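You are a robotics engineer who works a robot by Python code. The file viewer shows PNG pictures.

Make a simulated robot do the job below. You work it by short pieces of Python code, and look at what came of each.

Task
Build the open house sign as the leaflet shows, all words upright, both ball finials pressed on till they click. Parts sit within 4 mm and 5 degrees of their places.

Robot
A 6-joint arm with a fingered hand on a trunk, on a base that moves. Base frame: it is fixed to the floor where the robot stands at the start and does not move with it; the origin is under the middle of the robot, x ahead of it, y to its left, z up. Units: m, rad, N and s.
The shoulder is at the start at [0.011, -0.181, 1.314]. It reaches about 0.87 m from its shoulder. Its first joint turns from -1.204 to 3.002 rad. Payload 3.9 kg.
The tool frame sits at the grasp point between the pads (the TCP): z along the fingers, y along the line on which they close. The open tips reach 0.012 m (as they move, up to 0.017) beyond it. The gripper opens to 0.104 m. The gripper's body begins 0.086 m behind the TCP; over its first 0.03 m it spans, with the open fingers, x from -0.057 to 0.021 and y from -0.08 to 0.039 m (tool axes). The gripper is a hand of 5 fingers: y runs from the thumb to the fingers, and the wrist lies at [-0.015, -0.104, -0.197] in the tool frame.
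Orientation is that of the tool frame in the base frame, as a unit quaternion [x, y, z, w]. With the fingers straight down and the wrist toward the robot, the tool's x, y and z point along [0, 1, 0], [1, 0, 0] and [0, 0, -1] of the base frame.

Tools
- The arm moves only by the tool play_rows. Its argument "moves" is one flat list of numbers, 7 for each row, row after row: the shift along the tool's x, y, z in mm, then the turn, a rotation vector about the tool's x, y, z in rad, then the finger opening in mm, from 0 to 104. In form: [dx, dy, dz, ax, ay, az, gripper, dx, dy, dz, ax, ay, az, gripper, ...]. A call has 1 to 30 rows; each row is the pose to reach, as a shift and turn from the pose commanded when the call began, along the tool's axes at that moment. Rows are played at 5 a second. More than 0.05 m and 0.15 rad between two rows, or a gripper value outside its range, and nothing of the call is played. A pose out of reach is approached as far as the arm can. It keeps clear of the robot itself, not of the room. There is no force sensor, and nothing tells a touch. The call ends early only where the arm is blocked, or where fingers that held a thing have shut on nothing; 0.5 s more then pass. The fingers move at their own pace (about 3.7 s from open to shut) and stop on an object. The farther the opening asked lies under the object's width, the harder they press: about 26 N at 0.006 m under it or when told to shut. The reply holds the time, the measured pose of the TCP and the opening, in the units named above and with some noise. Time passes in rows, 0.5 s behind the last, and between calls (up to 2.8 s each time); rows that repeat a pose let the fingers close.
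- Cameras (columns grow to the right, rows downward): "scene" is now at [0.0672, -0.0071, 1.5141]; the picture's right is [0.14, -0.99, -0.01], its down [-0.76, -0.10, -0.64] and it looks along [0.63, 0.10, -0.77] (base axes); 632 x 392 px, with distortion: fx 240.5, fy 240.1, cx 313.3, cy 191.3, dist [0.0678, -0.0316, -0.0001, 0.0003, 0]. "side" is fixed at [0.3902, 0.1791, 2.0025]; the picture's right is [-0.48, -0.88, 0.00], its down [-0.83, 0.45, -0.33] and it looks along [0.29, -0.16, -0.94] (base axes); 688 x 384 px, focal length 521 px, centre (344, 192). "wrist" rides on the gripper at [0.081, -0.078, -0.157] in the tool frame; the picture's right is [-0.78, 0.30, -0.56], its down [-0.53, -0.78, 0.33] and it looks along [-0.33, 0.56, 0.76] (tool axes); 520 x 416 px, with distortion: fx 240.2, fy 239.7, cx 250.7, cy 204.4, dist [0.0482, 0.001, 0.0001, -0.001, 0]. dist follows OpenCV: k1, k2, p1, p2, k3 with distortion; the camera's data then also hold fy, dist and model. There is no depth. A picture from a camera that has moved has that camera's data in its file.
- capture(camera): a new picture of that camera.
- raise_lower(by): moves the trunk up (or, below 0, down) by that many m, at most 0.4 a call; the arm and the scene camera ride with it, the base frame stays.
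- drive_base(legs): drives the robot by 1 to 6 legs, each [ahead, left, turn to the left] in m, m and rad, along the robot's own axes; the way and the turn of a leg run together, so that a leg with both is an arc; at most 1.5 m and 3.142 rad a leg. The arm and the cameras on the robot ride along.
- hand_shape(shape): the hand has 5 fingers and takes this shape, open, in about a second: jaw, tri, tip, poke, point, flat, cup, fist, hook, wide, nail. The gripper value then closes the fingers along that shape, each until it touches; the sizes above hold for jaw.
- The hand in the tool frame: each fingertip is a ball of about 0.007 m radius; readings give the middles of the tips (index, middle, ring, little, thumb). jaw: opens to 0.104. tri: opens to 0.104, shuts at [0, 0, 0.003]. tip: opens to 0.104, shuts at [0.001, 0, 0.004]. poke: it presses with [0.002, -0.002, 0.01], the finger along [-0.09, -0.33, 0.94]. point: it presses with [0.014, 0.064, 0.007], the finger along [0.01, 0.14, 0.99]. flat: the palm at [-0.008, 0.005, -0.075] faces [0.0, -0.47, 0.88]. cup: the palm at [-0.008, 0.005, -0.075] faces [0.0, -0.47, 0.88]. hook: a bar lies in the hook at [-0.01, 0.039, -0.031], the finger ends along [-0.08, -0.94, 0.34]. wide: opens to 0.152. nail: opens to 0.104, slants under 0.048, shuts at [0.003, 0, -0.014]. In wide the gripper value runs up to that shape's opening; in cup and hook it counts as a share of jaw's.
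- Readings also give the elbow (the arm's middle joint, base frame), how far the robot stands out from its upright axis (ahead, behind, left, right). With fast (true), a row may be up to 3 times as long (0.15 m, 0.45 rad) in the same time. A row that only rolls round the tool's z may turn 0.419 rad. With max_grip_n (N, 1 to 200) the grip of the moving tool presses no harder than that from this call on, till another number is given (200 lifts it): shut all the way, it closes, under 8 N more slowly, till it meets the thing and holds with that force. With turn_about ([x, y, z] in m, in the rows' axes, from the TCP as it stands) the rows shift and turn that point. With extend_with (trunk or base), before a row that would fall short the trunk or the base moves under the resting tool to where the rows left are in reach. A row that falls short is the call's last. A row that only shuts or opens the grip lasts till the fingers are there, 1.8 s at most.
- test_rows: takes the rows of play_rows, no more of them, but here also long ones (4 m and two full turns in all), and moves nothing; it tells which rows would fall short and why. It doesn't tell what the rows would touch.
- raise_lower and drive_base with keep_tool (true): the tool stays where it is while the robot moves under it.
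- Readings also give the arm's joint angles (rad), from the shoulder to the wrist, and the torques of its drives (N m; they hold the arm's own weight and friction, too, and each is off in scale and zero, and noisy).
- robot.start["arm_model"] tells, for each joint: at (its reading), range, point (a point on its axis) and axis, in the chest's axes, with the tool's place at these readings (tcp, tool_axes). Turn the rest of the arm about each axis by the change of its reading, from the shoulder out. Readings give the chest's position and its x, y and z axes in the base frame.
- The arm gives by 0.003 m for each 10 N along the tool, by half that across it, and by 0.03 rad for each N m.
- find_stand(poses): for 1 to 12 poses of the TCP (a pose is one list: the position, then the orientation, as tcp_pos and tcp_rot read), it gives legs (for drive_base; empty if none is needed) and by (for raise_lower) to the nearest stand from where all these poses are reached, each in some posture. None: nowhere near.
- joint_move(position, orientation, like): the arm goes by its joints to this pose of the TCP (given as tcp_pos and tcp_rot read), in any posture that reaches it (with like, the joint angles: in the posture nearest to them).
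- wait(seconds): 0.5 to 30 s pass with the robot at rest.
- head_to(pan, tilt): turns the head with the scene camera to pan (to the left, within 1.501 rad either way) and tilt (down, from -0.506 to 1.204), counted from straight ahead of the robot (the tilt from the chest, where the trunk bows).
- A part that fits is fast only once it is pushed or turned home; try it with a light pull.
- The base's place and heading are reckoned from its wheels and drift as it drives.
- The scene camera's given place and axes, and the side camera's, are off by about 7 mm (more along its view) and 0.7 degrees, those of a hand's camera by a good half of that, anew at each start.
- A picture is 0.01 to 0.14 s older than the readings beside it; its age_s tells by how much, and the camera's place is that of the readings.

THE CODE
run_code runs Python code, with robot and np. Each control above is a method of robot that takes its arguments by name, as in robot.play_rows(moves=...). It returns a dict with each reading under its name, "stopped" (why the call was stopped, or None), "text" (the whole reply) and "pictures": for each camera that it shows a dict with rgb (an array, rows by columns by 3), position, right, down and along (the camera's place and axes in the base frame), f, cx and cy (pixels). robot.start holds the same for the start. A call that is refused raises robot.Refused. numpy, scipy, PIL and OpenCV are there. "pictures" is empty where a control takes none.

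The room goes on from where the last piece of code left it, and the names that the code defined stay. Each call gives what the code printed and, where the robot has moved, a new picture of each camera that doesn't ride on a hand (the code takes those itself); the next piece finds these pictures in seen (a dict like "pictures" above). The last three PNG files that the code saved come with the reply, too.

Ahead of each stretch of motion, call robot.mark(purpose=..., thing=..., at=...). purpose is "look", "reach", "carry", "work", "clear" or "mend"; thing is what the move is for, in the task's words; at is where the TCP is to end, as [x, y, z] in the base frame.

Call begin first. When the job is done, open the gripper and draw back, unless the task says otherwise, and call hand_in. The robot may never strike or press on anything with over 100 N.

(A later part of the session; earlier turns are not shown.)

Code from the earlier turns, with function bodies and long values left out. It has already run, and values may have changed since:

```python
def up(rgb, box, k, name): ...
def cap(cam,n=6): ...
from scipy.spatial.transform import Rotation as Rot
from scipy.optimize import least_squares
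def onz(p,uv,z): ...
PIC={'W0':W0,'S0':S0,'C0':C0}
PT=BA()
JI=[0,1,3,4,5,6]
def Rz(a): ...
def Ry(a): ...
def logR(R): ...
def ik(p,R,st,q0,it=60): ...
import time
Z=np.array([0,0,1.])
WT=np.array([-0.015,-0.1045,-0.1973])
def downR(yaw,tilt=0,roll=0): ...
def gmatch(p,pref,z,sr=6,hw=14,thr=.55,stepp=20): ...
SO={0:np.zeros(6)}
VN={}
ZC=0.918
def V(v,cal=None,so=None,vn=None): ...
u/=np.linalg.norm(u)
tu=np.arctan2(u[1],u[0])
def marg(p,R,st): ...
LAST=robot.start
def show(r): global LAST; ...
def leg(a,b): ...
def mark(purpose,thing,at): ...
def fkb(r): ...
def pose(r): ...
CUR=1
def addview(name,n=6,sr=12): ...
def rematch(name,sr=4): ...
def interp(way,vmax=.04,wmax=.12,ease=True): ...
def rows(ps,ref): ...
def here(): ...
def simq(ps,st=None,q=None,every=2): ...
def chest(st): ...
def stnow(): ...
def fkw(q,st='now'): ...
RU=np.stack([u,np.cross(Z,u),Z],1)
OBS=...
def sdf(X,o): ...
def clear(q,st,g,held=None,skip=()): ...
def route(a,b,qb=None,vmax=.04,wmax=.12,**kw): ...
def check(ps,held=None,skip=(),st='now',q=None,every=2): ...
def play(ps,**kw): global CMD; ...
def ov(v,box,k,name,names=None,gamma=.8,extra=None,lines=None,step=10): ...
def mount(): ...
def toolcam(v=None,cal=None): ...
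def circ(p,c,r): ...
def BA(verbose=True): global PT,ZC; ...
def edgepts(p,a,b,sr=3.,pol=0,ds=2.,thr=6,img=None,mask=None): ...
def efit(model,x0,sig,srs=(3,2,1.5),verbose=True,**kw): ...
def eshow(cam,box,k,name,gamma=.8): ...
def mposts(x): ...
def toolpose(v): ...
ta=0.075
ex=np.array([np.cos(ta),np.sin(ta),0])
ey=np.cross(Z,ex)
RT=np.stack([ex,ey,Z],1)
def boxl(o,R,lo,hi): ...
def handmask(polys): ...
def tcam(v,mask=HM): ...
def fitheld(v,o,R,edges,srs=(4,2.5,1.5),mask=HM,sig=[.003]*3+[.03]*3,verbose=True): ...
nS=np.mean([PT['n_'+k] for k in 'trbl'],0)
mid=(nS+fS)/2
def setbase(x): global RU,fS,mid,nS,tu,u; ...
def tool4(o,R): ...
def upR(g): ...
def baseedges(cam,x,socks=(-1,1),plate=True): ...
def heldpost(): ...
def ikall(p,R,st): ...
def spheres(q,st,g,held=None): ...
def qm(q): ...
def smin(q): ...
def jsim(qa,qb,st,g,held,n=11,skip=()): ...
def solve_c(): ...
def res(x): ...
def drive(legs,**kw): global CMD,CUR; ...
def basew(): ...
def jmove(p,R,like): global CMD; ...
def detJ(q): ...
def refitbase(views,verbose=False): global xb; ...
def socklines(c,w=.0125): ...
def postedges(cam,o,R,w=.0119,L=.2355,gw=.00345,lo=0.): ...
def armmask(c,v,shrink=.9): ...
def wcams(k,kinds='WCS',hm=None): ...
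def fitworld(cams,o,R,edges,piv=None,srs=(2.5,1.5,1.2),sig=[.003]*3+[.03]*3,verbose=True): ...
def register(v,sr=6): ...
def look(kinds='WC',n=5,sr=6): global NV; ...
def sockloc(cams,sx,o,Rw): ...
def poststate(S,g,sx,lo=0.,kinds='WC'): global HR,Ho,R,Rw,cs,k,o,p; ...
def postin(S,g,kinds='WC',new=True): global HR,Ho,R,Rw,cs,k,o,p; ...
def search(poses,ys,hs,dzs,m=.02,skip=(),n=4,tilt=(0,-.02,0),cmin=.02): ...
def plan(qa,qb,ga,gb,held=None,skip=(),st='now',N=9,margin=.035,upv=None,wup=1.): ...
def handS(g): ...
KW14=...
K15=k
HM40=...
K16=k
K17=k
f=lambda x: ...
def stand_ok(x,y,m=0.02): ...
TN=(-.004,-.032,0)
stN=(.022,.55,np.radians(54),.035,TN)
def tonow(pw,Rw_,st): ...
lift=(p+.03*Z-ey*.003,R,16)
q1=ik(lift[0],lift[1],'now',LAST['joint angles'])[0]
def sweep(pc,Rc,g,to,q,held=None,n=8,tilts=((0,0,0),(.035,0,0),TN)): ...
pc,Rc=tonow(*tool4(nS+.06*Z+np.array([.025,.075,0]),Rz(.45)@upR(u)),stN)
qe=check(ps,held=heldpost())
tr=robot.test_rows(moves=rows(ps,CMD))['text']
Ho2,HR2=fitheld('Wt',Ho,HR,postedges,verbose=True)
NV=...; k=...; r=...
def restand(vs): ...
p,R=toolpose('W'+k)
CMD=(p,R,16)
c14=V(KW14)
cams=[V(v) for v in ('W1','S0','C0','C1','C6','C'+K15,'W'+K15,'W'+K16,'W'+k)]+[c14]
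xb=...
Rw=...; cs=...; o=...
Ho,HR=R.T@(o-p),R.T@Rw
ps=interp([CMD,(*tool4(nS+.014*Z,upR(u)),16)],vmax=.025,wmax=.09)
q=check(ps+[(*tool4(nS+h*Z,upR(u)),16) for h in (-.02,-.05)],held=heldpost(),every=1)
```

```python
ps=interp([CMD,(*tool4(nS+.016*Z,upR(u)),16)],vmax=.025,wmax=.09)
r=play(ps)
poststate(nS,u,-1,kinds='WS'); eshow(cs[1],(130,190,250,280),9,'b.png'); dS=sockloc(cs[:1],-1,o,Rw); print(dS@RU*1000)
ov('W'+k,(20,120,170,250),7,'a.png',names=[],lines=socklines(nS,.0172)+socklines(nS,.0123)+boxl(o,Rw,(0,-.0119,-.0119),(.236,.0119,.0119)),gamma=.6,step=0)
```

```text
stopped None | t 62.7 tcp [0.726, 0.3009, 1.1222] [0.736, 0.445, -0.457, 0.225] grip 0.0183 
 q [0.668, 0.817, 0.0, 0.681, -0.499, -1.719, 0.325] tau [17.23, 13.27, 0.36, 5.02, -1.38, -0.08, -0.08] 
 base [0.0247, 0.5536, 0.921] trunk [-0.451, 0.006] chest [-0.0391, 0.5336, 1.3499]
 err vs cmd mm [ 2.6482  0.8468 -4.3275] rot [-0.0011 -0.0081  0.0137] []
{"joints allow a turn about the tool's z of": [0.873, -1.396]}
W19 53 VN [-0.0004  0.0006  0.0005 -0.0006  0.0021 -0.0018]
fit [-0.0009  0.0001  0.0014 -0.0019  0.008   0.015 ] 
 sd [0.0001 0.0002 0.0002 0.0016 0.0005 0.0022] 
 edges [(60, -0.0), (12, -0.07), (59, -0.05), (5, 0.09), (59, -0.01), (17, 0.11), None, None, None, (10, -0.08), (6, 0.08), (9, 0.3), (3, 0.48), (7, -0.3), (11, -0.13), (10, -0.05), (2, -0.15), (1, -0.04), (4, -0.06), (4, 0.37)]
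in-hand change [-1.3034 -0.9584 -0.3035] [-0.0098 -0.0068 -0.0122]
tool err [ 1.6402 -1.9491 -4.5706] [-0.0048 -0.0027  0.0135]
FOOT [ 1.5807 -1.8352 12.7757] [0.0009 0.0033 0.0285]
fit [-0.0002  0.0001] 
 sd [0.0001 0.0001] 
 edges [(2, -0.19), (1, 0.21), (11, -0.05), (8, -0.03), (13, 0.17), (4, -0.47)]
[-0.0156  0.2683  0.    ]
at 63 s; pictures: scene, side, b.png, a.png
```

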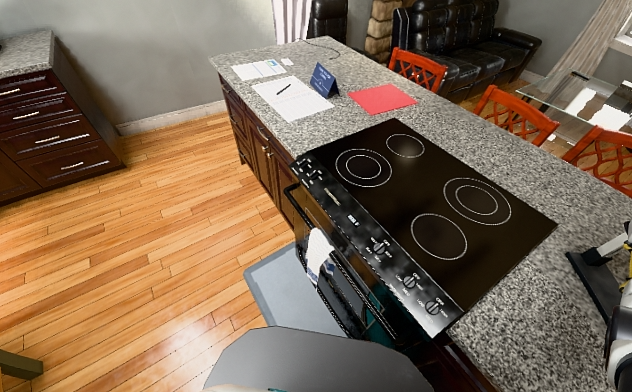

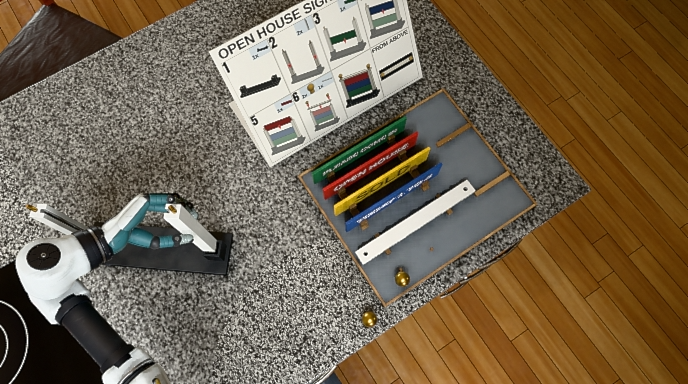

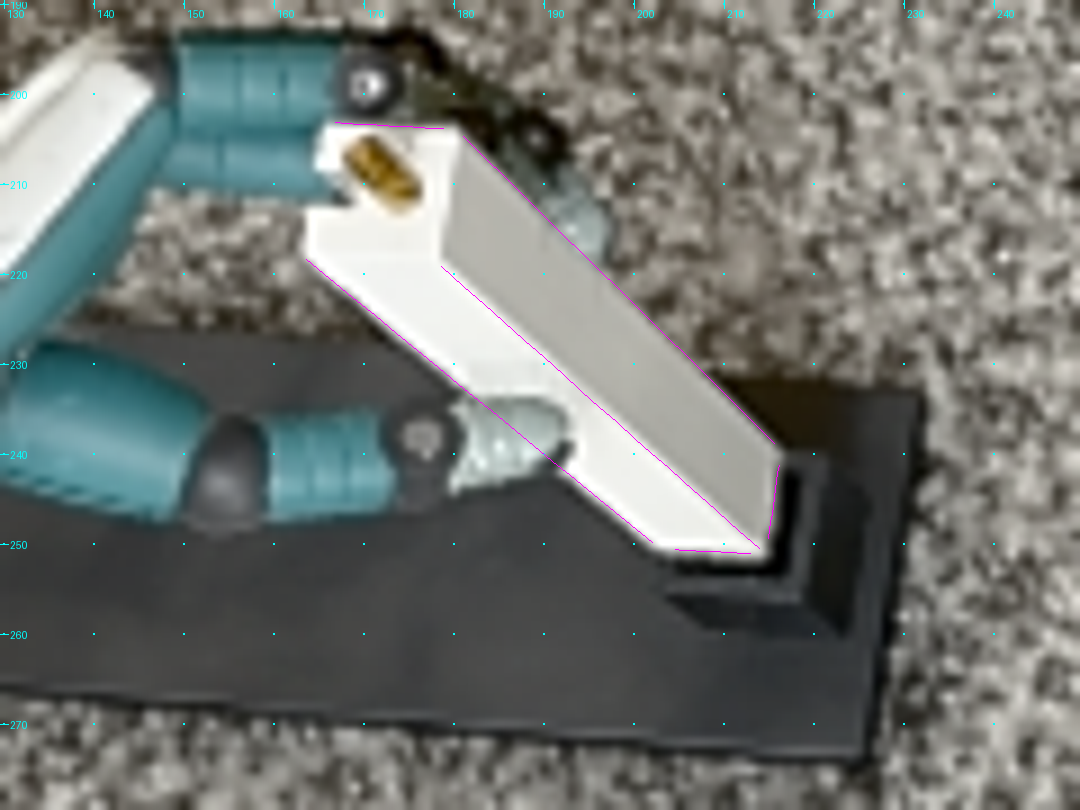

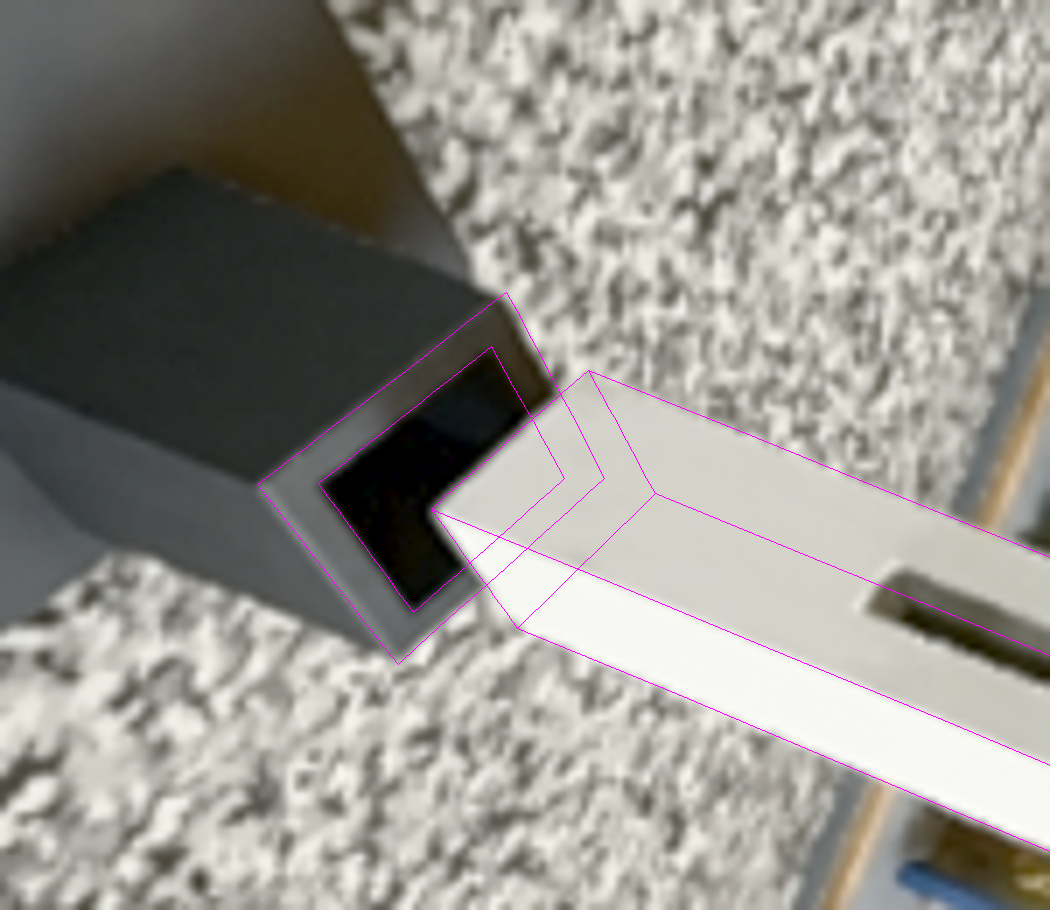

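```python
CMD=(p,R,16); v_=RU[:,1]
r=play([(*tool4(nS+dS+h*Z,upR(u)),16) for h in (.008,.0045,.003)])
poststate(nS,u,-1,kinds='WS'); dS=sockloc(cs[:1],-1,o,Rw); print(dS@RU*1000)
ov('W'+k,(40,140,140,240),10,'a.png',names=[],lines=socklines(nS,.0172)+socklines(nS,.0123),gamma=.6,step=0)
```

```text
stopped None | t 63.7 tcp [0.7237, 0.301, 1.1127] [0.744, 0.434, -0.46, 0.218] grip 0.0183 
 q [0.688, 0.805, 0.0, 0.63, -0.51, -1.712, 0.36] tau [16.75, 12.9, 0.46, 5.12, -1.3, -0.11, -0.13] 
 base [0.0247, 0.5536, 0.921] trunk [-0.451, 0.006] chest [-0.0391, 0.5336, 1.3499]
 err vs cmd mm [0.6708 1.2131 0.5027] rot [-0.0017 -0.0017 -0.0024] []
{"joints allow a turn about the tool's z of": [0.698, -1.396]}
W20 56 VN [-0.0002  0.0001 -0.0001 -0.0015  0.0006 -0.    ]
fit [ 0.      0.      0.0001  0.0008 -0.0006 -0.0002] 
 sd [0.0001 0.0002 0.0002 0.0016 0.0006 0.0022] 
 edges [(59, 0.03), (12, -0.02), (60, -0.05), (5, 0.33), (56, -0.06), (17, 0.06), None, None, None, (10, -0.05), (7, 0.08), (9, 0.33), (4, 0.52), (7, -0.24), (12, -0.16), (10, 0.02), (2, -0.05), (2, 0.01), (4, -0.02), (4, 0.26)]
in-hand change [-0.0727  0.0035 -0.0973] [0.0001 0.001  0.0001]
tool err [0.4508 0.1342 0.2147] [-0.0003 -0.0001 -0.0021]
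FOOT [0.4986 0.3575 3.3242] [-0.0004 -0.001  -0.0023]
fit [-0.0002  0.0003] 
 sd [0.0003 0.0002] 
 edges [None, None, (10, -0.2), (1, -0.07), (14, 0.32), (2, -0.62)]
[0.1659 0.3685 0.    ]
at 64 s; pictures: scene, side, a.png
```

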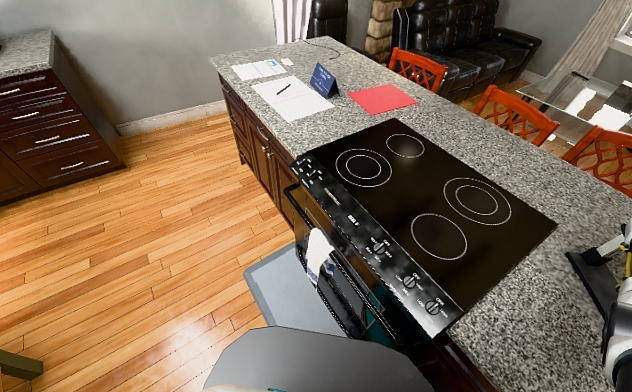

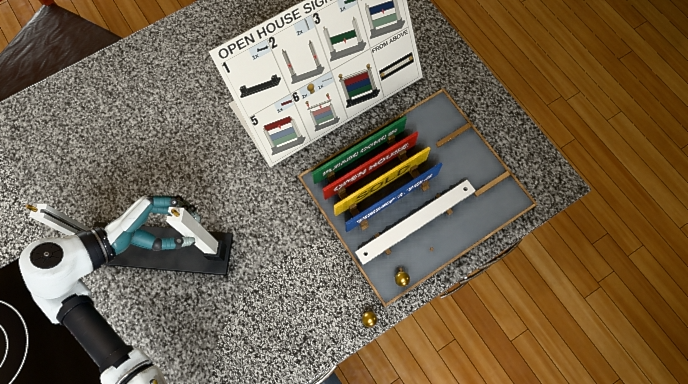

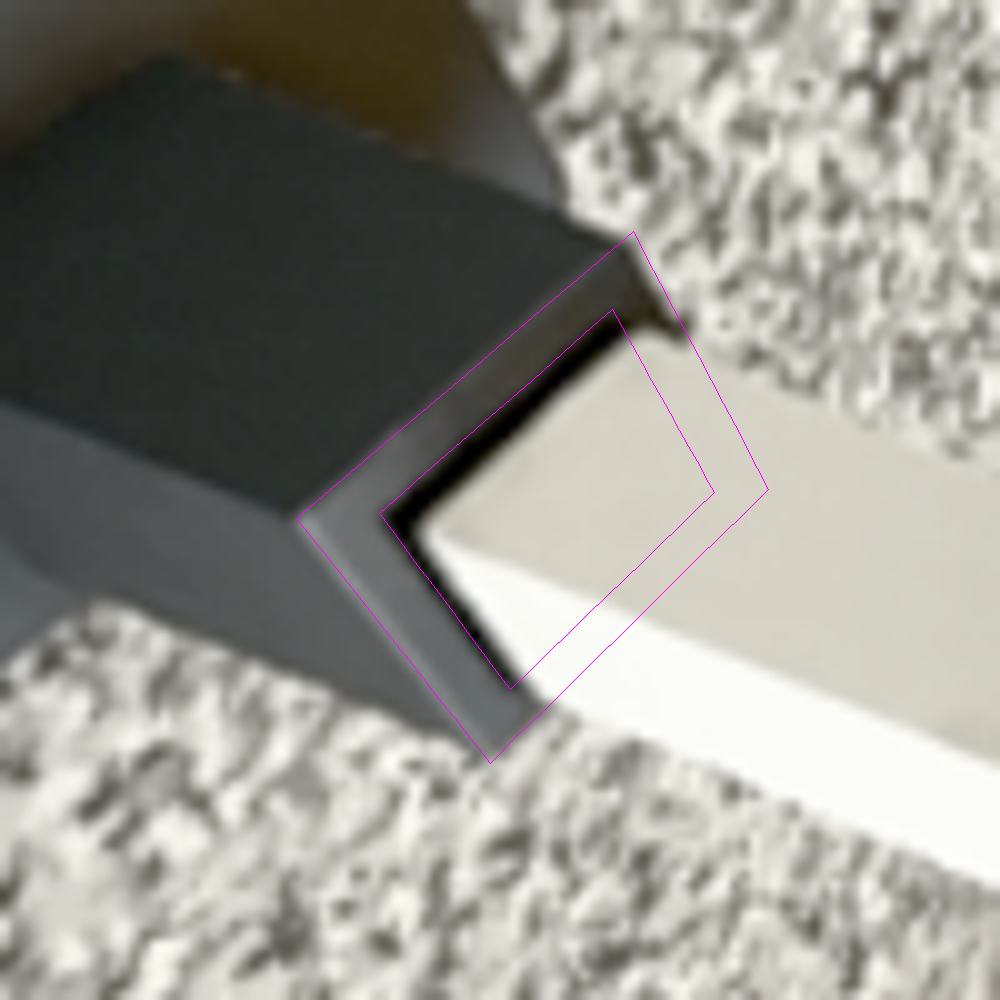

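```python
CMD=(p,R,16)
r=play([(*tool4(nS+v_*.0003+h*Z,upR(u)),16) for h in (.001,-.001,-.0035,-.006)])
postin(nS,u,kinds='WS')
ov('W'+k,(50,140,180,240),8,'a.png',names=[],lines=socklines(nS,.0172),gamma=.6,step=10)
```

```text
stopped None | t 64.8 tcp [0.7231, 0.2992, 1.1027] [0.743, 0.434, -0.46, 0.217] grip 0.0183 
 q [0.682, 0.798, 0.0, 0.613, -0.508, -1.696, 0.375] tau [17.87, 13.02, 0.5, 4.56, -1.47, 0.0, -0.06] 
 base [0.0247, 0.5536, 0.921] trunk [-0.451, 0.006] chest [-0.0392, 0.5337, 1.3499]
 err vs cmd mm [ 0.0453 -0.6855 -0.3819] rot [ 0.0001 -0.0005 -0.0027] []
{"joints allow a turn about the tool's z of": [0.698, -1.396]}
W21 56 VN [-0.0007  0.0002 -0.0007 -0.0005 -0.0005  0.0005]
in-hand change [ 0.1689 -0.032  -0.3244] [-0.0019  0.0007 -0.0002]
tool err [-0.5212 -0.4061  0.529 ] [-0.0002 -0.001  -0.0012]
FOOT [-0.0278 -0.0843 -5.4644] [-0.0009 -0.0019  0.0005]
at 65 s; pictures: scene, side, a.png
```

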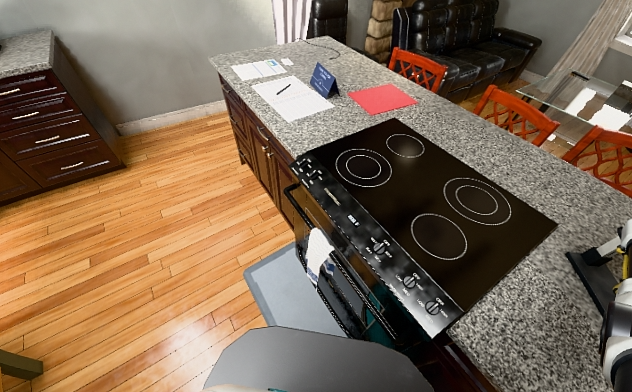

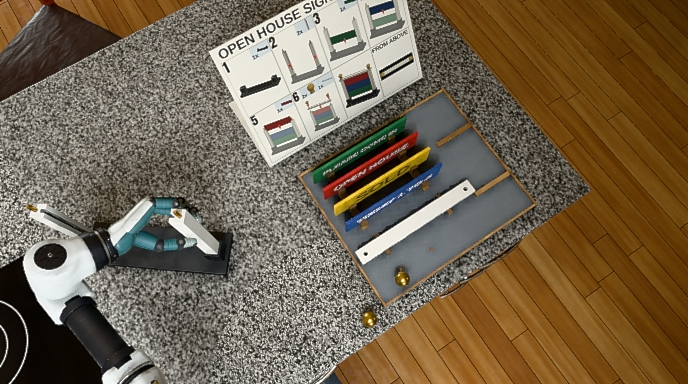

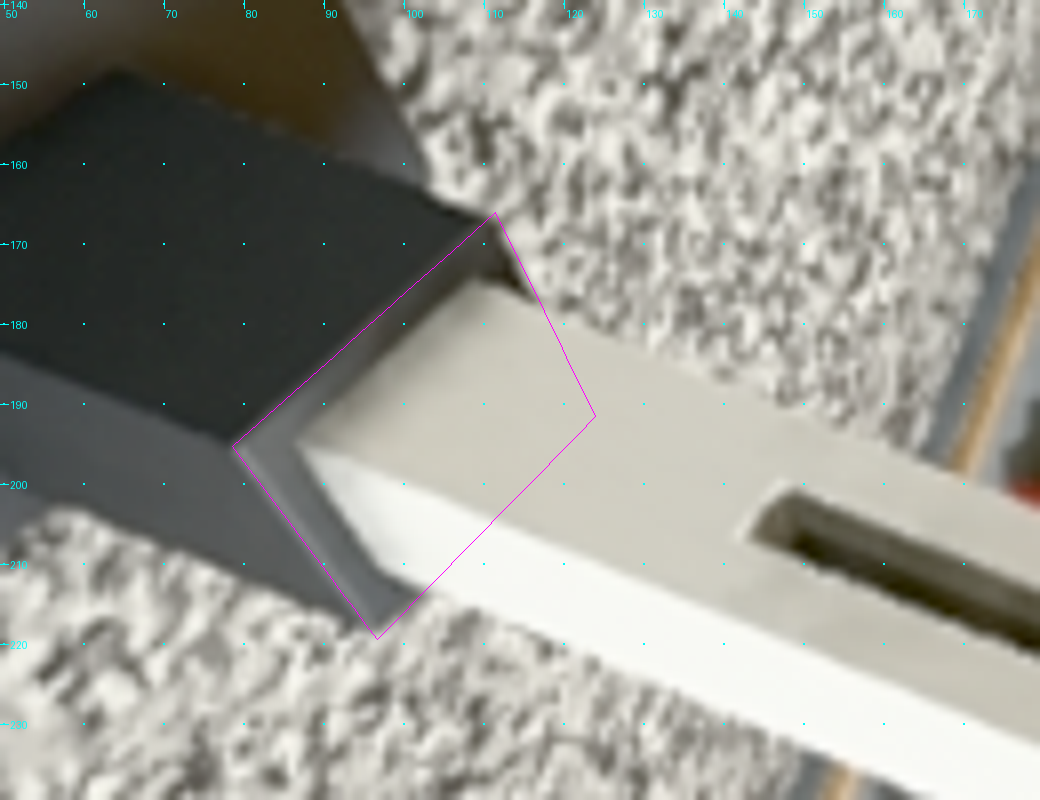

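```python
c0=CMD; mark('work','second post',c0[0]-.042*Z)
r=play([(c0[0]-h*Z,c0[1],16) for h in (.005,.012,.019,.026,.032,.037,.040,.0425)])
postin(nS,u,kinds='WS')
ov('W'+k,(70,130,220,260),7,'a.png',names=[],lines=socklines(nS,.0172),gamma=.6,step=10)
```

```text
stopped None | t 66.8 tcp [0.7221, 0.299, 1.0636] [0.743, 0.436, -0.458, 0.218] grip 0.0184 
 q [0.691, 0.759, 0.0, 0.49, -0.529, -1.604, 0.459] tau [14.72, 11.5, 0.4, 3.84, -0.44, -0.06, -0.03] 
 base [0.0247, 0.5536, 0.921] trunk [-0.451, 0.006] chest [-0.0396, 0.5343, 1.3502]
 err vs cmd mm [-0.98   -0.8898  3.0188] rot [ 0.0022 -0.0035  0.0021] []
{"joints allow a turn about the tool's z of": [0.524, -1.222]}
W22 62 VN [ 0.001  -0.0003  0.0002  0.0004  0.0003  0.0006]
in-hand change [-0.0717 -0.0061 -0.62  ] [0.0013 0.0041 0.0012]
tool err [-1.0614  0.0577  3.0981] [-0.0024 -0.0029  0.0044]
FOOT [  0.1965   0.0602 -45.0417] [-0.0034 -0.0078  0.004 ]
at 67 s; pictures: scene, side, a.png
```

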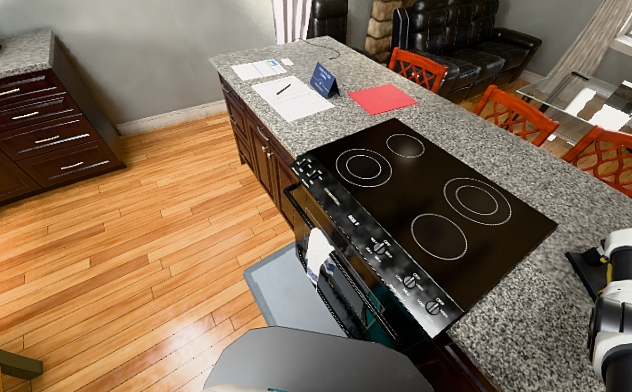

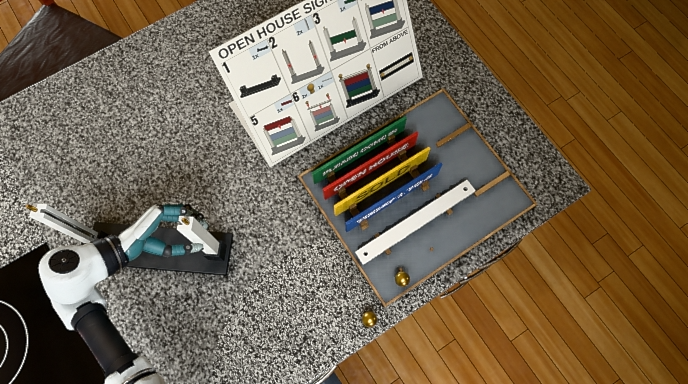

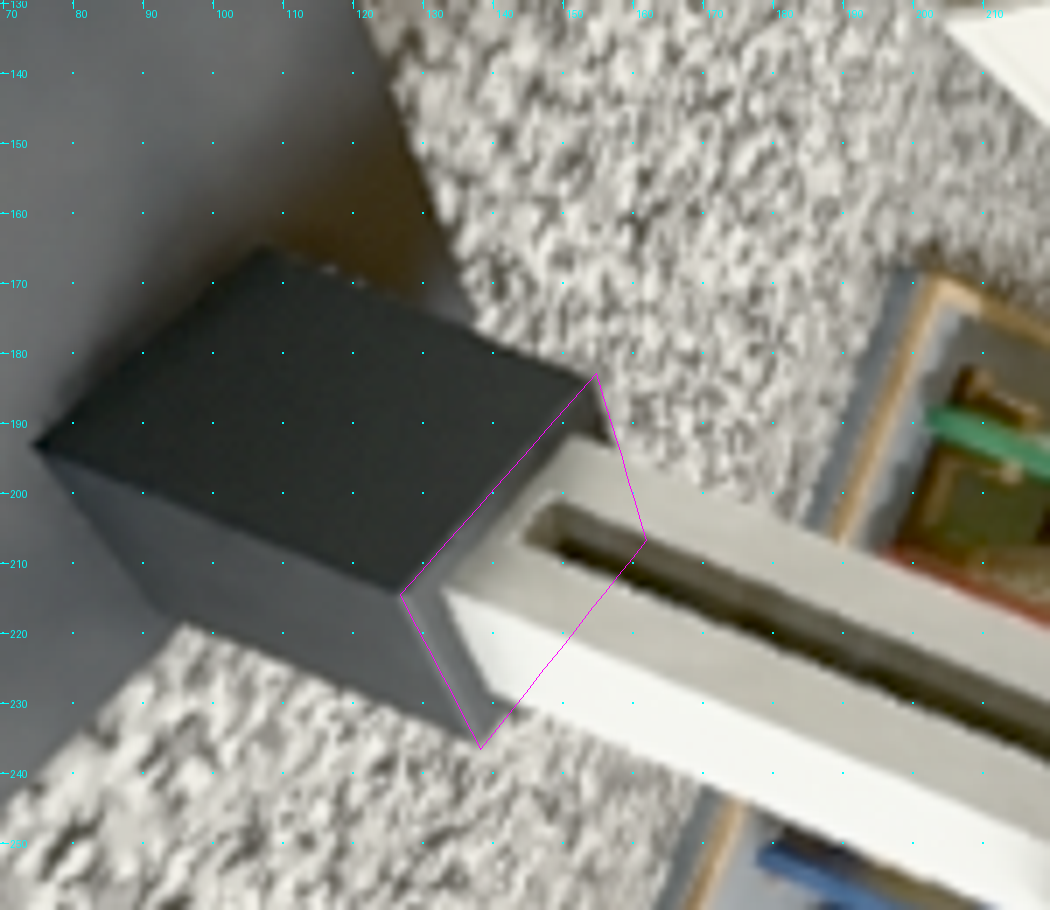

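```python
OBS['postN']=(nS+Z*(-.045+.132),RU,np.array([.012,.012,.133]))
def boardedges(cam,o,R,dim=None,top_only=False,inset=0.):
    # o: middle of the top edge; R: x along, y across, z up
    L,T,H=BD if dim is None else dim; l,t=L/2,T/2
    f=lambda *c:o+R@np.array(c); c=R.T@(cam['position']-o); sy=1 if c[1]>0 else -1; E=[]
    for a,b in ((-l+.003+inset,0),(0,l-.003-inset)):
        E.append((cam,f(a,-sy*t,0),f(b,-sy*t,0)))
        if cam['f']/np.linalg.norm(c)>700: E.append((cam,f(a,sy*t,0),f(b,sy*t,0)))
        if not top_only: E.append((cam,f(a,sy*t,-H),f(b,sy*t,-H)))
    if not inset:
      for sx in (-1,1):
        s2=-sy if sx*c[0]>l else sy
        E.append((cam,f(sx*l,s2*t,-.002),f(sx*l,s2*t,-.02 if top_only else -H+.002)))
    return E
def mcam(v,m=None):
    c=V(v); c['mask']=m; return c
HM104=handmask([[(200,345),(202,315),(245,290),(265,245),(280,225),(250,200),(250,180),(305,160),(340,155),(520,260),(520,416),(400,416),(395,385),(355,345),(333,296),(285,322),(245,338)]])
bc=[mcam('W0',HM104),mcam('W'+K15,HM40),mcam('W'+K16,HM40),mcam('W'+K17,HM40),mcam('S0'),mcam('C0'),mcam('C'+K15)]
BRD={}
for n in ('blue','red','gr','yel'):
    o0=(PT[n+'_tl']+PT[n+'_tr'])/2+ex*.001; R0=np.stack([ey,-ex,Z],1)
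    f=lambda x:(o0+x[:3],Rot.from_rotvec(R0@x[3:6]).as_matrix()@R0,x[6:9])
    x=efit(lambda x:sum([boardedges(c,*f(x),top_only=n!='blue') for c in bc],[]),np.r_[np.zeros(6),BD if n!='blue' else (.239,.005,.06)],[.002]*3+[.03,.002,.01]+([.002,.001,.002] if n=='blue' else [1e-5]*3),srs=(2.5,1.5,1.2),verbose=n=='blue')
    if n=='blue': BD=x[6:9]
    BRD[n]=f(x)[:2]; print(n,BRD[n][0],x[3:9]); OBS[n]=(BRD[n][0]-.03*Z,RT,np.array([.003,.12,.03]))
def tiltof(x,y,h):
    P_=[]
    for a in (60,-60,180):
        w=np.array([x,y,0])+.22*np.array([np.cos(h+np.radians(a)),np.sin(h+np.radians(a)),0]); d=(w-[.078,.19,0])@RT
        P_.append([w[0],w[1],.0116*np.clip(min(d[0],d[1])/.04+.1,0,1)])
    P_=np.array(P_); n=np.cross(P_[1]-P_[0],P_[2]-P_[0]); n/=n[2]; return (-n[1]+.002,n[0]+.003,0)
for s_ in ((.077,.252,.42),(.081,.249,.99),(.027,.56,.92)): print(tiltof(*s_))
Rpk=downR(ta); Rpl=downR(tu-np.pi/2)
def multi(poses,ys,hs,dzs=(.035,),m=.025,n=6,xs=(0,)):
    best=[]
    for dz in dzs:
      for y in ys:
        x=0.2
        while not stand_ok(x,y,m): x-=.002
        for dx in xs:
          for h in np.radians(hs):
            st=(x+dx,y,h,dz,tiltof(x+dx,y,h)); Q=[]; sc=9
            for p_,R_ in poses:
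                q,e,_=ik(p_,R_,st,[.7,.4,0,1.2,.2,-1.6,.3],it=30); Q.append(q); sc=min(sc,qm(q) if e<5e-4 else -e)
            best.append((sc,st,Q))
    best.sort(key=lambda a:-a[0])
    for b in best[:n]: print('%.3f'%b[0],np.round(b[1][:2],3),round(np.degrees(b[1][2])),b[1][3],np.round(b[1][4],3),[np.round(q[JI],2).tolist() for q in b[2]])
    return best
bs=multi([(BRD['gr'][0]-.013*Z,Rpk),(BRD['blue'][0]+.06*Z,Rpk),(np.r_[mid[:2],1.235],Rpl),(np.r_[mid[:2],1.025],Rpl)],np.arange(.15,.51,.05),np.arange(0,51,5),xs=(0,-.04))
```

```text
fit [-0.0006 -0.     -0.0002  0.0021 -0.      0.0006  0.239   0.005   0.0601] 
 sd [0.0002 0.0002 0.0002 0.0065 0.0014 0.0012 0.0004 0.0003 0.0003] 
 edges [(38, -0.02), (50, -0.47), None, (14, -0.33), (16, 0.15), None, (7, -0.59), (3, -1.2), (24, -0.36), (17, -0.14), (2, 0.75), (12, 0.31), (27, -0.65), (20, -1.14), (10, -1.1), (23, -0.35), (20, -0.73), (18, -1.0), None, (17, 0.67), (39, -0.57), (9, -1.16), None, (24, -0.28), (23, -0.65), None, None, (10, 0.64), (26, -0.33), (22, 0.8), (28, -0.1), (23, 1.0), (5, -0.81), (3, -0.3), (18, -0.21), (16, -0.42), (17, 0.02), (15, -0.23), (6, -0.49), (6, 0.25), (28, -0.19), (25, -0.36), (21, 0.03), (20, -0.27), (7, -0.3), (6, 0.21)]
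blue [ 0.6429 -0.0746  0.9877] [ 0.0021 -0.      0.0006  0.239   0.005   0.0601]
red [ 0.7275 -0.0689  0.989 ] [-0.0261  0.0046 -0.0041  0.239   0.006   0.0601]
gr [ 0.7706 -0.0661  0.9884] [ 0.0006 -0.0004 -0.003   0.239   0.0058  0.0601]
yel [ 0.6846 -0.0715  0.9889] [-0.0046 -0.0007 -0.0029  0.239   0.0062  0.0601]
(np.float64(0.03696304836107984), np.float64(-0.000635143291260013), 0)
(np.float64(0.00031150417987830777), np.float64(-0.02648822186829929), 0)
(np.float64(-0.0024591396812508994), np.float64(-0.03186753634471889), 0)
-0.032 [0.074 0.4  ] 20 0.035 [ 0.014 -0.03   0.   ] [[0.88, 0.73, 0.53, 0.69, -0.99, -0.46], [-0.49, 1.66, 1.52, 1.44, -0.49, 0.38], [1.55, -0.11, 0.15, -0.56, -1.39, 1.06], [1.24, -0.1, 0.09, -0.67, -1.07, 1.28]]
-0.045 [0.074 0.4  ] 15 0.035 [ 0.011 -0.031  0.   ] [[0.91, 0.63, 0.56, 0.61, -1.01, -0.46], [0.21, 1.09, 1.43, 1.02, -1.1, 0.07], [1.6, -0.19, 0.03, -0.55, -1.34, 1.09], [1.27, -0.18, 0.03, -0.67, -1.06, 1.28]]
-0.049 [0.038 0.35 ] 20 0.035 [ 0.021 -0.01   0.   ] [[1.08, 0.65, 0.3, 0.54, -0.87, -0.45], [-0.13, 1.36, 1.64, 1.06, -0.87, 0.45], [1.61, -0.18, 0.05, -0.58, -1.38, 1.17], [1.29, -0.17, 0.03, -0.69, -1.1, 1.35]]
-0.052 [0.074 0.4  ] 10 0.035 [ 0.011 -0.029  0.   ] [[1.01, 0.52, 0.47, 0.53, -0.99, -0.49], [0.45, 0.86, 1.36, 0.84, -1.26, -0.07], [1.41, -0.28, 0.43, -0.58, -1.5, 0.99], [1.27, -0.26, 0.03, -0.7, -1.05, 1.28]]
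-0.052 [0.074 0.4  ] 5 0.035 [ 0.016 -0.024  0.   ] [[1.07, 0.42, 0.43, 0.45, -0.97, -0.49], [0.59, 0.69, 1.32, 0.69, -1.34, -0.16], [1.4, -0.37, 0.43, -0.6, -1.5, 1.01], [1.06, -0.36, 0.43, -0.74, -1.18, 1.14]]
-0.062 [0.042 0.3  ] 20 0.035 [ 0.029 -0.002  0.   ] [[0.71, 0.62, 0.94, 0.49, -1.08, -0.09], [-0.12, 1.3, 1.82, 0.89, -0.98, 0.63], [1.42, -0.27, 0.43, -0.64, -1.58, 1.13], [1.29, -0.25, 0.03, -0.74, -1.14, 1.43]]
at 67 s; pictures: none, as the robot has not moved
```

```python
for be in (0,10,20):
    print('beta',be); B_=Ry(np.radians(be))
    bs=multi([(np.r_[mid[:2],1.235],Rpl@B_),(np.r_[mid[:2],1.025],Rpl@B_)],np.arange(.1,.51,.05),np.arange(30,76,5),n=4,dzs=(.035,))
    bs=multi([(BRD['gr'][0]-.013*Z,Rpk@B_),(BRD['blue'][0]+.06*Z,Rpk@B_)],np.arange(.1,.46,.05),np.arange(-25,31,5),n=4)
print(Rpl@Ry(.2)@WT-Rpl@WT)
```

```text
beta 0
0.365 [0.05 0.5 ] 30 0.035 [-0.002 -0.027  0.   ] [[1.23, 0.28, 0.82, -0.38, -1.64, 0.76], [0.91, 0.27, 0.74, -0.35, -1.3, 0.97]]
0.341 [0.074 0.4  ] 30 0.035 [ 0.013 -0.027  0.   ] [[1.3, 0.07, 0.7, -0.53, -1.66, 0.91], [0.99, 0.06, 0.61, -0.54, -1.32, 1.12]]
0.324 [0.068 0.45 ] 30 0.035 [ 0.011 -0.027  0.   ] [[1.24, 0.16, 0.82, -0.47, -1.68, 0.82], [0.92, 0.15, 0.75, -0.45, -1.35, 1.04]]
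0.297 [0.078 0.35 ] 35 0.035 [-0.001 -0.028  0.   ] [[1.26, 0.12, 0.77, -0.52, -1.71, 0.94], [0.95, 0.1, 0.68, -0.51, -1.38, 1.16]]
0.464 [0.082 0.3  ] 10 0.035 [ 0.035 -0.009  0.   ] [[0.78, 0.4, 0.96, 0.34, -1.13, -0.15], [0.32, 0.71, 1.81, 0.59, -1.45, 0.23]]
0.450 [0.086 0.25 ] 10 0.035 [ 0.035 -0.009  0.   ] [[0.73, 0.31, 1.07, 0.24, -1.18, -0.07], [0.35, 0.54, 1.87, 0.43, -1.56, 0.21]]
0.417 [0.086 0.25 ] 5 0.035 [ 0.034 -0.012  0.   ] [[0.84, 0.2, 0.9, 0.18, -1.12, -0.13], [0.47, 0.35, 1.76, 0.31, -1.59, 0.05]]
0.410 [0.09 0.2 ] 15 0.035 [ 0.036 -0.006  0.   ] [[0.61, 0.33, 1.26, 0.21, -1.25, 0.07], [0.26, 0.55, 2.0, 0.37, -1.6, 0.35]]
beta 10
0.383 [0.078 0.35 ] 30 0.035 [ 0.013 -0.027  0.   ] [[1.23, 0.01, 0.84, -0.49, -1.62, 1.02], [0.92, 0.01, 0.74, -0.52, -1.27, 1.22]]
0.352 [0.05 0.5 ] 30 0.035 [-0.002 -0.027  0.   ] [[1.12, 0.34, 1.05, -0.22, -1.66, 0.83], [0.78, 0.32, 0.97, -0.2, -1.28, 1.02]]
0.341 [0.074 0.4  ] 30 0.035 [ 0.013 -0.027  0.   ] [[1.17, 0.1, 0.97, -0.43, -1.67, 0.94], [0.84, 0.09, 0.89, -0.43, -1.31, 1.14]]
0.317 [0.068 0.45 ] 30 0.035 [ 0.011 -0.027  0.   ] [[1.13, 0.2, 1.06, -0.34, -1.69, 0.88], [0.79, 0.19, 0.98, -0.33, -1.32, 1.07]]
0.489 [0.086 0.25 ] 10 0.035 [ 0.035 -0.009  0.   ] [[0.75, 0.38, 1.03, 0.47, -1.18, -0.07], [0.31, 0.68, 1.85, 0.69, -1.45, 0.33]]
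0.452 [0.09 0.2 ] 10 0.035 [ 0.035 -0.009  0.   ] [[0.71, 0.29, 1.12, 0.36, -1.21, 0.01], [0.35, 0.49, 1.9, 0.52, -1.55, 0.32]]
0.431 [0.09 0.2 ] 15 0.035 [ 0.036 -0.006  0.   ] [[0.6, 0.41, 1.26, 0.44, -1.23, 0.1], [0.18, 0.74, 2.0, 0.65, -1.43, 0.52]]
0.422 [0.094 0.15 ] 15 0.035 [ 0.036 -0.006  0.   ] [[0.6, 0.3, 1.3, 0.32, -1.25, 0.15], [0.27, 0.49, 2.02, 0.45, -1.58, 0.44]]
beta 20
0.403 [0.078 0.35 ] 30 0.035 [ 0.013 -0.027  0.   ] [[1.11, 0.04, 1.07, -0.4, -1.6, 1.07], [0.79, 0.03, 0.96, -0.43, -1.21, 1.25]]
0.376 [0.05 0.5 ] 30 0.035 [-0.002 -0.027  0.   ] [[1.01, 0.4, 1.24, -0.05, -1.63, 0.94], [0.66, 0.37, 1.13, -0.06, -1.21, 1.1]]
0.363 [0.074 0.4  ] 30 0.035 [ 0.013 -0.027  0.   ] [[1.06, 0.14, 1.18, -0.31, -1.64, 1.01], [0.73, 0.13, 1.08, -0.33, -1.24, 1.19]]
0.352 [0.096 0.1  ] 50 0.035 [0.002 0.003 0.   ] [[1.21, 0.01, 0.9, -0.6, -1.66, 1.38], [0.91, 0.01, 0.77, -0.62, -1.31, 1.63]]
0.504 [0.09 0.2 ] 10 0.035 [ 0.035 -0.009  0.   ] [[0.72, 0.35, 1.07, 0.59, -1.19, 0.01], [0.3, 0.63, 1.88, 0.77, -1.41, 0.43]]
0.484 [0.094 0.15 ] 10 0.035 [ 0.035 -0.009  0.   ] [[0.69, 0.26, 1.15, 0.48, -1.2, 0.09], [0.34, 0.43, 1.93, 0.59, -1.52, 0.41]]
0.478 [0.094 0.15 ] 15 0.035 [ 0.036 -0.006  0.   ] [[0.58, 0.38, 1.28, 0.55, -1.21, 0.18], [0.19, 0.66, 2.02, 0.7, -1.4, 0.59]]
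0.463 [0.096 0.1  ] 15 0.035 [ 0.036 -0.006  0.   ] [[0.59, 0.27, 1.31, 0.42, -1.23, 0.22], [0.27, 0.41, 2.03, 0.5, -1.54, 0.52]]
[-0.0218 -0.0322 -0.0069]
at 67 s; pictures: none, as the robot has not moved
```

```python
t=time.time()
for be in (-15,10,20):
  for sx in (0,-.03):
    print('beta',be,sx); B_=Ry(np.radians(be))
    bs=multi([(BRD['gr'][0]-.013*Z+ey*sx,Rpk@B_),(BRD['red'][0]+.06*Z+ey*sx,Rpk@B_),(np.r_[mid[:2],1.23]+u*sx,Rpl@B_),(np.r_[mid[:2],1.025]+u*sx,Rpl@B_)],np.arange(.25,.51,.05),np.arange(0,31,4),n=2,dzs=(.035,))
print(time.time()-t)
```

```text
beta -15 0
-0.035 [0.068 0.45 ] 24 0.035 [ 0.016 -0.029  0.   ] [[1.15, 0.78, 0.03, 0.45, -0.64, -0.68], [0.43, 1.03, 1.05, 0.72, -1.05, -0.16], [1.59, -0.01, 0.03, -0.67, -1.47, 0.95], [1.27, -0.01, 0.03, -0.71, -1.22, 1.14]]
-0.035 [0.074 0.4  ] 28 0.035 [ 0.018 -0.028  0.   ] [[0.47, 0.89, 0.87, 0.57, -0.91, -0.14], [-0.04, 1.27, 1.36, 0.86, -0.92, 0.28], [1.6, -0.02, 0.03, -0.68, -1.51, 1.01], [1.27, -0.01, 0.03, -0.71, -1.27, 1.2]]
beta -15 -0.03
-0.005 [0.074 0.4  ] 28 0.035 [ 0.018 -0.028  0.   ] [[0.6, 0.9, 0.68, 0.61, -0.85, -0.3], [-0.0, 1.27, 1.26, 0.92, -0.89, 0.16], [1.48, 0.01, 0.24, -0.68, -1.61, 0.91], [1.22, 0.01, 0.12, -0.71, -1.3, 1.16]]
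-0.018 [0.078 0.35 ] 28 0.035 [ 0.022 -0.023  0.   ] [[0.37, 0.9, 1.03, 0.54, -0.95, -0.01], [-0.17, 1.35, 1.47, 0.84, -0.89, 0.45], [1.59, -0.08, 0.03, -0.69, -1.55, 1.05], [1.37, -0.07, 0.03, -0.75, -1.23, 1.32]]
beta 10 0
0.252 [0.078 0.35 ] 24 0.035 [ 0.026 -0.016  0.   ] [[0.56, 0.88, 0.89, 0.96, -1.04, -0.17], [0.15, 1.21, 1.36, 1.22, -0.99, 0.19], [1.29, -0.14, 0.71, -0.56, -1.57, 1.07], [1.0, -0.13, 0.6, -0.62, -1.21, 1.26]]
0.173 [0.078 0.35 ] 20 0.035 [ 0.031 -0.01   0.   ] [[0.65, 0.78, 0.9, 0.85, -1.09, -0.18], [0.35, 1.03, 1.37, 1.04, -1.16, 0.14], [1.33, -0.23, 0.61, -0.59, -1.52, 1.1], [1.05, -0.21, 0.48, -0.68, -1.17, 1.3]]
beta 10 -0.03
0.185 [0.078 0.35 ] 20 0.035 [ 0.031 -0.01   0.   ] [[0.77, 0.8, 0.7, 0.88, -1.07, -0.33], [0.4, 1.05, 1.26, 1.09, -1.16, 0.03], [1.22, -0.22, 0.86, -0.6, -1.63, 1.0], [0.91, -0.2, 0.77, -0.65, -1.27, 1.18]]
0.160 [0.078 0.35 ] 24 0.035 [ 0.026 -0.016  0.   ] [[0.72, 0.88, 0.66, 0.97, -1.04, -0.35], [0.21, 1.2, 1.25, 1.27, -1.01, 0.07], [1.19, -0.13, 0.93, -0.57, -1.66, 0.98], [0.87, -0.11, 0.85, -0.6, -1.31, 1.17]]
beta 20 0
0.160 [0.078 0.35 ] 20 0.035 [ 0.031 -0.01   0.   ] [[0.8, 0.8, 0.65, 1.03, -1.11, -0.34], [0.39, 1.05, 1.25, 1.26, -1.14, 0.06], [1.19, -0.22, 0.9, -0.54, -1.51, 1.1], [0.89, -0.2, 0.78, -0.61, -1.13, 1.28]]
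0.111 [0.078 0.35 ] 24 0.035 [ 0.026 -0.016  0.   ] [[0.77, 0.88, 0.58, 1.12, -1.08, -0.38], [0.21, 1.2, 1.23, 1.45, -1.01, 0.06], [1.15, -0.13, 0.97, -0.5, -1.55, 1.08], [0.85, -0.11, 0.86, -0.55, -1.17, 1.26]]
beta 20 -0.03
0.098 [0.082 0.3  ] 24 0.035 [ 0.037 -0.001  0.   ] [[0.4, 0.96, 1.08, 1.19, -1.03, -0.03], [-0.16, 1.46, 1.48, 1.62, -0.7, 0.28], [1.11, -0.24, 1.07, -0.62, -1.61, 1.09], [0.79, -0.22, 0.98, -0.66, -1.23, 1.28]]
0.094 [0.082 0.3  ] 20 0.035 [ 0.037 -0.003  0.   ] [[0.59, 0.82, 0.96, 1.05, -1.11, -0.12], [0.28, 1.09, 1.4, 1.25, -1.09, 0.2], [1.15, -0.31, 0.97, -0.62, -1.56, 1.12], [0.84, -0.28, 0.86, -0.69, -1.18, 1.3]]
3.7040085792541504
at 67 s; pictures: none, as the robot has not moved
```

```python
B_=Ry(np.radians(10))
bs=multi([(BRD['gr'][0]-.013*Z,Rpk@B_),(BRD['blue'][0]+.06*Z,Rpk@B_),(np.r_[mid[:2],1.23],Rpl@B_),(np.r_[mid[:2],1.025],Rpl@B_)],np.arange(.3,.41,.02),np.arange(12,31,2),n=8,m=.003,xs=(0,-.02))
print(onz(V('C'+K15),[(275,252),(316,298)],.012),onz(V('C0'),[(283,299),(335,303)],.012))
```

```text
0.076 [0.08 0.36] 14 0.035 [ 0.033 -0.009  0.   ] [[0.86, 0.63, 0.71, 0.72, -1.09, -0.32], [-0.03, 1.28, 1.69, 1.2, -0.93, 0.36], [1.42, -0.32, 0.42, -0.59, -1.44, 1.15], [1.2, -0.29, 0.17, -0.73, -1.04, 1.41]]
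0.021 [0.1  0.36] 12 0.035 [ 0.035 -0.008  0.   ] [[0.75, 0.62, 0.91, 0.73, -1.15, -0.23], [-0.09, 1.32, 1.77, 1.2, -0.89, 0.42], [1.34, -0.38, 0.58, -0.63, -1.51, 1.1], [1.05, -0.35, 0.45, -0.75, -1.15, 1.3]]
0.000 [0.1  0.34] 12 0.035 [ 0.035 -0.008  0.   ] [[0.71, 0.6, 0.99, 0.69, -1.16, -0.17], [-0.03, 1.24, 1.81, 1.11, -0.97, 0.45], [1.4, -0.4, 0.45, -0.63, -1.47, 1.17], [1.14, -0.37, 0.25, -0.78, -1.09, 1.41]]
-0.002 [0.098 0.38 ] 14 0.035 [ 0.021 -0.021  0.   ] [[1.06, 0.65, 0.33, 0.75, -0.99, -0.54], [-0.11, 1.36, 1.61, 1.36, -0.83, 0.26], [1.3, -0.28, 0.67, -0.57, -1.52, 1.03], [1.01, -0.26, 0.54, -0.67, -1.16, 1.22]]
-0.002 [0.098 0.38 ] 12 0.035 [ 0.024 -0.018  0.   ] [[1.09, 0.61, 0.32, 0.72, -0.99, -0.54], [0.08, 1.19, 1.6, 1.22, -1.01, 0.21], [1.32, -0.32, 0.61, -0.58, -1.5, 1.05], [1.04, -0.29, 0.47, -0.69, -1.13, 1.25]]
-0.004 [0.08 0.36] 12 0.035 [ 0.035 -0.008  0.   ] [[0.91, 0.58, 0.67, 0.68, -1.09, -0.33], [0.14, 1.11, 1.68, 1.1, -1.1, 0.29], [1.49, -0.35, 0.28, -0.58, -1.38, 1.19], [1.28, -0.32, 0.03, -0.76, -0.97, 1.48]]
-0.007 [0.08 0.36] 16 0.035 [ 0.031 -0.011  0.   ] [[0.82, 0.68, 0.72, 0.77, -1.09, -0.31], [-0.23, 1.47, 1.69, 1.34, -0.72, 0.43], [1.38, -0.28, 0.51, -0.59, -1.47, 1.12], [1.12, -0.25, 0.34, -0.7, -1.1, 1.34]]
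-0.008 [0.08 0.34] 14 0.035 [ 0.036 -0.007  0.   ] [[0.77, 0.61, 0.87, 0.7, -1.13, -0.21], [-0.02, 1.25, 1.76, 1.13, -0.96, 0.44], [1.52, -0.35, 0.21, -0.59, -1.36, 1.24], [1.23, -0.32, 0.09, -0.76, -1.02, 1.47]]
[[0.4273 0.6341 0.012 ]
 [0.4573 0.2279 0.012 ]] [[ 0.4759  0.2328  0.012 ]
 [ 0.4975 -0.0724  0.012 ]]
at 67 s; pictures: none, as the robot has not moved
```

```python
bs=multi([(BRD['gr'][0]-.013*Z,Rpk@B_),(BRD['blue'][0]+.015*Z,Rpk@B_),(np.r_[mid[:2],1.23],Rpl@B_),(np.r_[mid[:2],1.025],Rpl@B_)],np.arange(.3,.41,.02),np.arange(12,31,2),n=5,m=.003,xs=(0,-.02))
bs=multi([(BRD['gr'][0]-.013*Z,Rpk@B_),(BRD['red'][0]+.03*Z,Rpk@B_),(np.r_[mid[:2],1.23],Rpl@B_),(np.r_[mid[:2],1.025],Rpl@B_)],np.arange(.3,.41,.02),np.arange(12,35,2),n=8,m=.003,xs=(0,-.02))
```

```text
0.123 [0.08 0.36] 16 0.035 [ 0.031 -0.011  0.   ] [[0.82, 0.68, 0.72, 0.77, -1.09, -0.31], [-0.14, 1.27, 1.63, 1.2, -0.8, 0.34], [1.38, -0.28, 0.51, -0.59, -1.47, 1.12], [1.12, -0.25, 0.34, -0.7, -1.1, 1.34]]
0.076 [0.08 0.36] 14 0.035 [ 0.033 -0.009  0.   ] [[0.86, 0.63, 0.71, 0.72, -1.09, -0.32], [0.01, 1.13, 1.63, 1.11, -0.95, 0.28], [1.42, -0.32, 0.42, -0.59, -1.44, 1.15], [1.2, -0.29, 0.17, -0.73, -1.04, 1.41]]
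0.062 [0.08 0.34] 16 0.035 [ 0.036 -0.006  0.   ] [[0.7, 0.67, 0.94, 0.74, -1.13, -0.16], [-0.2, 1.3, 1.73, 1.11, -0.77, 0.48], [1.43, -0.32, 0.41, -0.61, -1.45, 1.18], [1.21, -0.29, 0.15, -0.75, -1.05, 1.45]]
0.053 [0.1  0.36] 14 0.035 [ 0.034 -0.008  0.   ] [[0.69, 0.68, 0.95, 0.77, -1.14, -0.2], [-0.24, 1.34, 1.72, 1.18, -0.72, 0.44], [1.3, -0.35, 0.66, -0.63, -1.54, 1.08], [1.01, -0.32, 0.54, -0.74, -1.19, 1.27]]
0.026 [0.1  0.34] 14 0.035 [ 0.036 -0.007  0.   ] [[0.64, 0.66, 1.05, 0.74, -1.16, -0.12], [-0.21, 1.29, 1.78, 1.09, -0.78, 0.5], [1.35, -0.38, 0.55, -0.64, -1.51, 1.14], [1.07, -0.34, 0.41, -0.76, -1.15, 1.35]]
0.237 [0.1  0.36] 24 0.035 [ 0.022 -0.022  0.   ] [[0.46, 0.93, 0.95, 1.05, -1.02, -0.15], [0.01, 1.24, 1.35, 1.31, -0.86, 0.16], [1.2, -0.14, 0.89, -0.56, -1.64, 1.01], [0.89, -0.12, 0.79, -0.6, -1.29, 1.2]]
0.222 [0.08 0.34] 24 0.035 [ 0.031 -0.009  0.   ] [[0.44, 0.91, 1.07, 0.97, -1.04, -0.04], [0.04, 1.21, 1.43, 1.19, -0.91, 0.27], [1.28, -0.18, 0.73, -0.6, -1.59, 1.08], [0.99, -0.16, 0.62, -0.66, -1.24, 1.28]]
0.220 [0.1  0.36] 22 0.035 [ 0.024 -0.018  0.   ] [[0.51, 0.88, 0.96, 0.99, -1.05, -0.15], [0.12, 1.15, 1.36, 1.21, -0.96, 0.15], [1.22, -0.18, 0.85, -0.58, -1.63, 1.02], [0.91, -0.17, 0.76, -0.63, -1.27, 1.2]]
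0.204 [0.08 0.36] 20 0.035 [ 0.025 -0.016  0.   ] [[0.76, 0.77, 0.72, 0.86, -1.06, -0.3], [0.39, 0.97, 1.22, 1.03, -1.12, 0.01], [1.32, -0.2, 0.64, -0.57, -1.52, 1.07], [1.04, -0.18, 0.5, -0.65, -1.17, 1.27]]
0.198 [0.08 0.36] 22 0.035 [ 0.023 -0.019  0.   ] [[0.73, 0.81, 0.71, 0.9, -1.05, -0.31], [0.32, 1.04, 1.22, 1.1, -1.07, 0.03], [1.3, -0.15, 0.68, -0.55, -1.54, 1.06], [1.01, -0.14, 0.56, -0.62, -1.19, 1.25]]
0.179 [0.08 0.34] 22 0.035 [ 0.034 -0.006  0.   ] [[0.49, 0.85, 1.07, 0.91, -1.07, -0.05], [0.16, 1.11, 1.44, 1.09, -1.01, 0.24], [1.3, -0.22, 0.68, -0.61, -1.57, 1.1], [1.01, -0.2, 0.57, -0.68, -1.22, 1.3]]
0.177 [0.08 0.36] 24 0.035 [ 0.021 -0.023  0.   ] [[0.71, 0.86, 0.68, 0.95, -1.03, -0.32], [0.24, 1.1, 1.21, 1.18, -1.01, 0.04], [1.28, -0.11, 0.72, -0.54, -1.56, 1.05], [0.99, -0.1, 0.61, -0.59, -1.21, 1.24]]
0.176 [0.1  0.36] 20 0.035 [ 0.026 -0.015  0.   ] [[0.56, 0.83, 0.97, 0.93, -1.08, -0.16], [0.22, 1.07, 1.36, 1.12, -1.04, 0.12], [1.24, -0.23, 0.81, -0.6, -1.61, 1.03], [0.93, -0.21, 0.72, -0.66, -1.25, 1.21]]
at 67 s; pictures: none, as the robot has not moved
```

```python
c0=CMD; p1=c0[0]+u*.036+Z*.02
mark('clear','second post',p1)
r=robot.hand_shape(shape='tri'); show(r); print(r['fingertips'])
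k=look('WS'); p,R=toolpose('W'+k); print(p-c0[0]); CMD=(c0[0],c0[1],104)
up(PIC['W'+k]['rgb'],(0,0,520,416),2,'a.png')
stM=(.095,.35,np.radians(23),.035,tiltof(.095,.35,.4))
pc,Rc=tonow(np.array([.62,.07,1.09]),Rz(-.25)@Rpk@B_,stM); print(pc)
back=(p1,c0[1],96); q1=ik(p1,c0[1],'now',LAST['joint angles'])[0]
ps=interp([CMD,back],vmax=.02,ease=False)+route(back,(pc,Rc,30),qa=q1,qb=np.array([.4,.6,0,1.8,.4,-1.7,.3]),margin=.04)
qe=check(ps); print(robot.test_rows(moves=rows(ps,CMD))['text']); sweep(pc,Rc,30,stM,qe,tilts=(TN,stM[4]))
```

```text
stopped None | t 67.7 tcp [0.7235, 0.2986, 1.0607] [0.741, 0.439, -0.46, 0.216] grip 0.0961 
 q [0.689, 0.759, 0.0, 0.489, -0.522, -1.604, 0.457] tau [16.65, 12.94, 0.58, 4.52, -1.16, -0.14, -0.02] 
 base [0.0248, 0.5535, 0.921] trunk [-0.451, 0.006] chest [-0.0378, 0.5327, 1.3505]
[[0.0088, 0.0563, 0.0031], [-0.0094, 0.0563, 0.0041], [-0.025, -0.0078, -0.0504], [-0.0348, -0.0097, -0.0592], [-0.0001, -0.0577, 0.0023]]
W23 62 VN [ 0.0003 -0.0005  0.001   0.0013  0.0013 -0.0008]
[ 0.0001 -0.0017 -0.0004]
[0.6223 0.5777 1.09  ]
Traceback (most recent call last):
  File "code71", line 10, in <module>
    ps=interp([CMD,back],vmax=.02,ease=False)+route(back,(pc,Rc,30),qa=q1,qb=np.array([.4,.6,0,1.8,.4,-1.7,.3]),margin=.04)
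                                              ~~~~~^^^^^^^^^^^^^^^^^^^^^^^^^^^^^^^^^^^^^^^^^^^^^^^^^^^^^^^^^^^^^^^^^^^^^^^^
  File "code19", line 42, in route
    qb,e2,_=ik(b[0],b[1],st,qb); assert e<2e-3 and e2<2e-3,(e,e2)
                                        ^^^^^^^^^^^^^^^^^^
AssertionError: (np.float64(0.0003219683613982718), np.float64(0.17135507632448865))
at 68 s; pictures: scene, side, a.png
```

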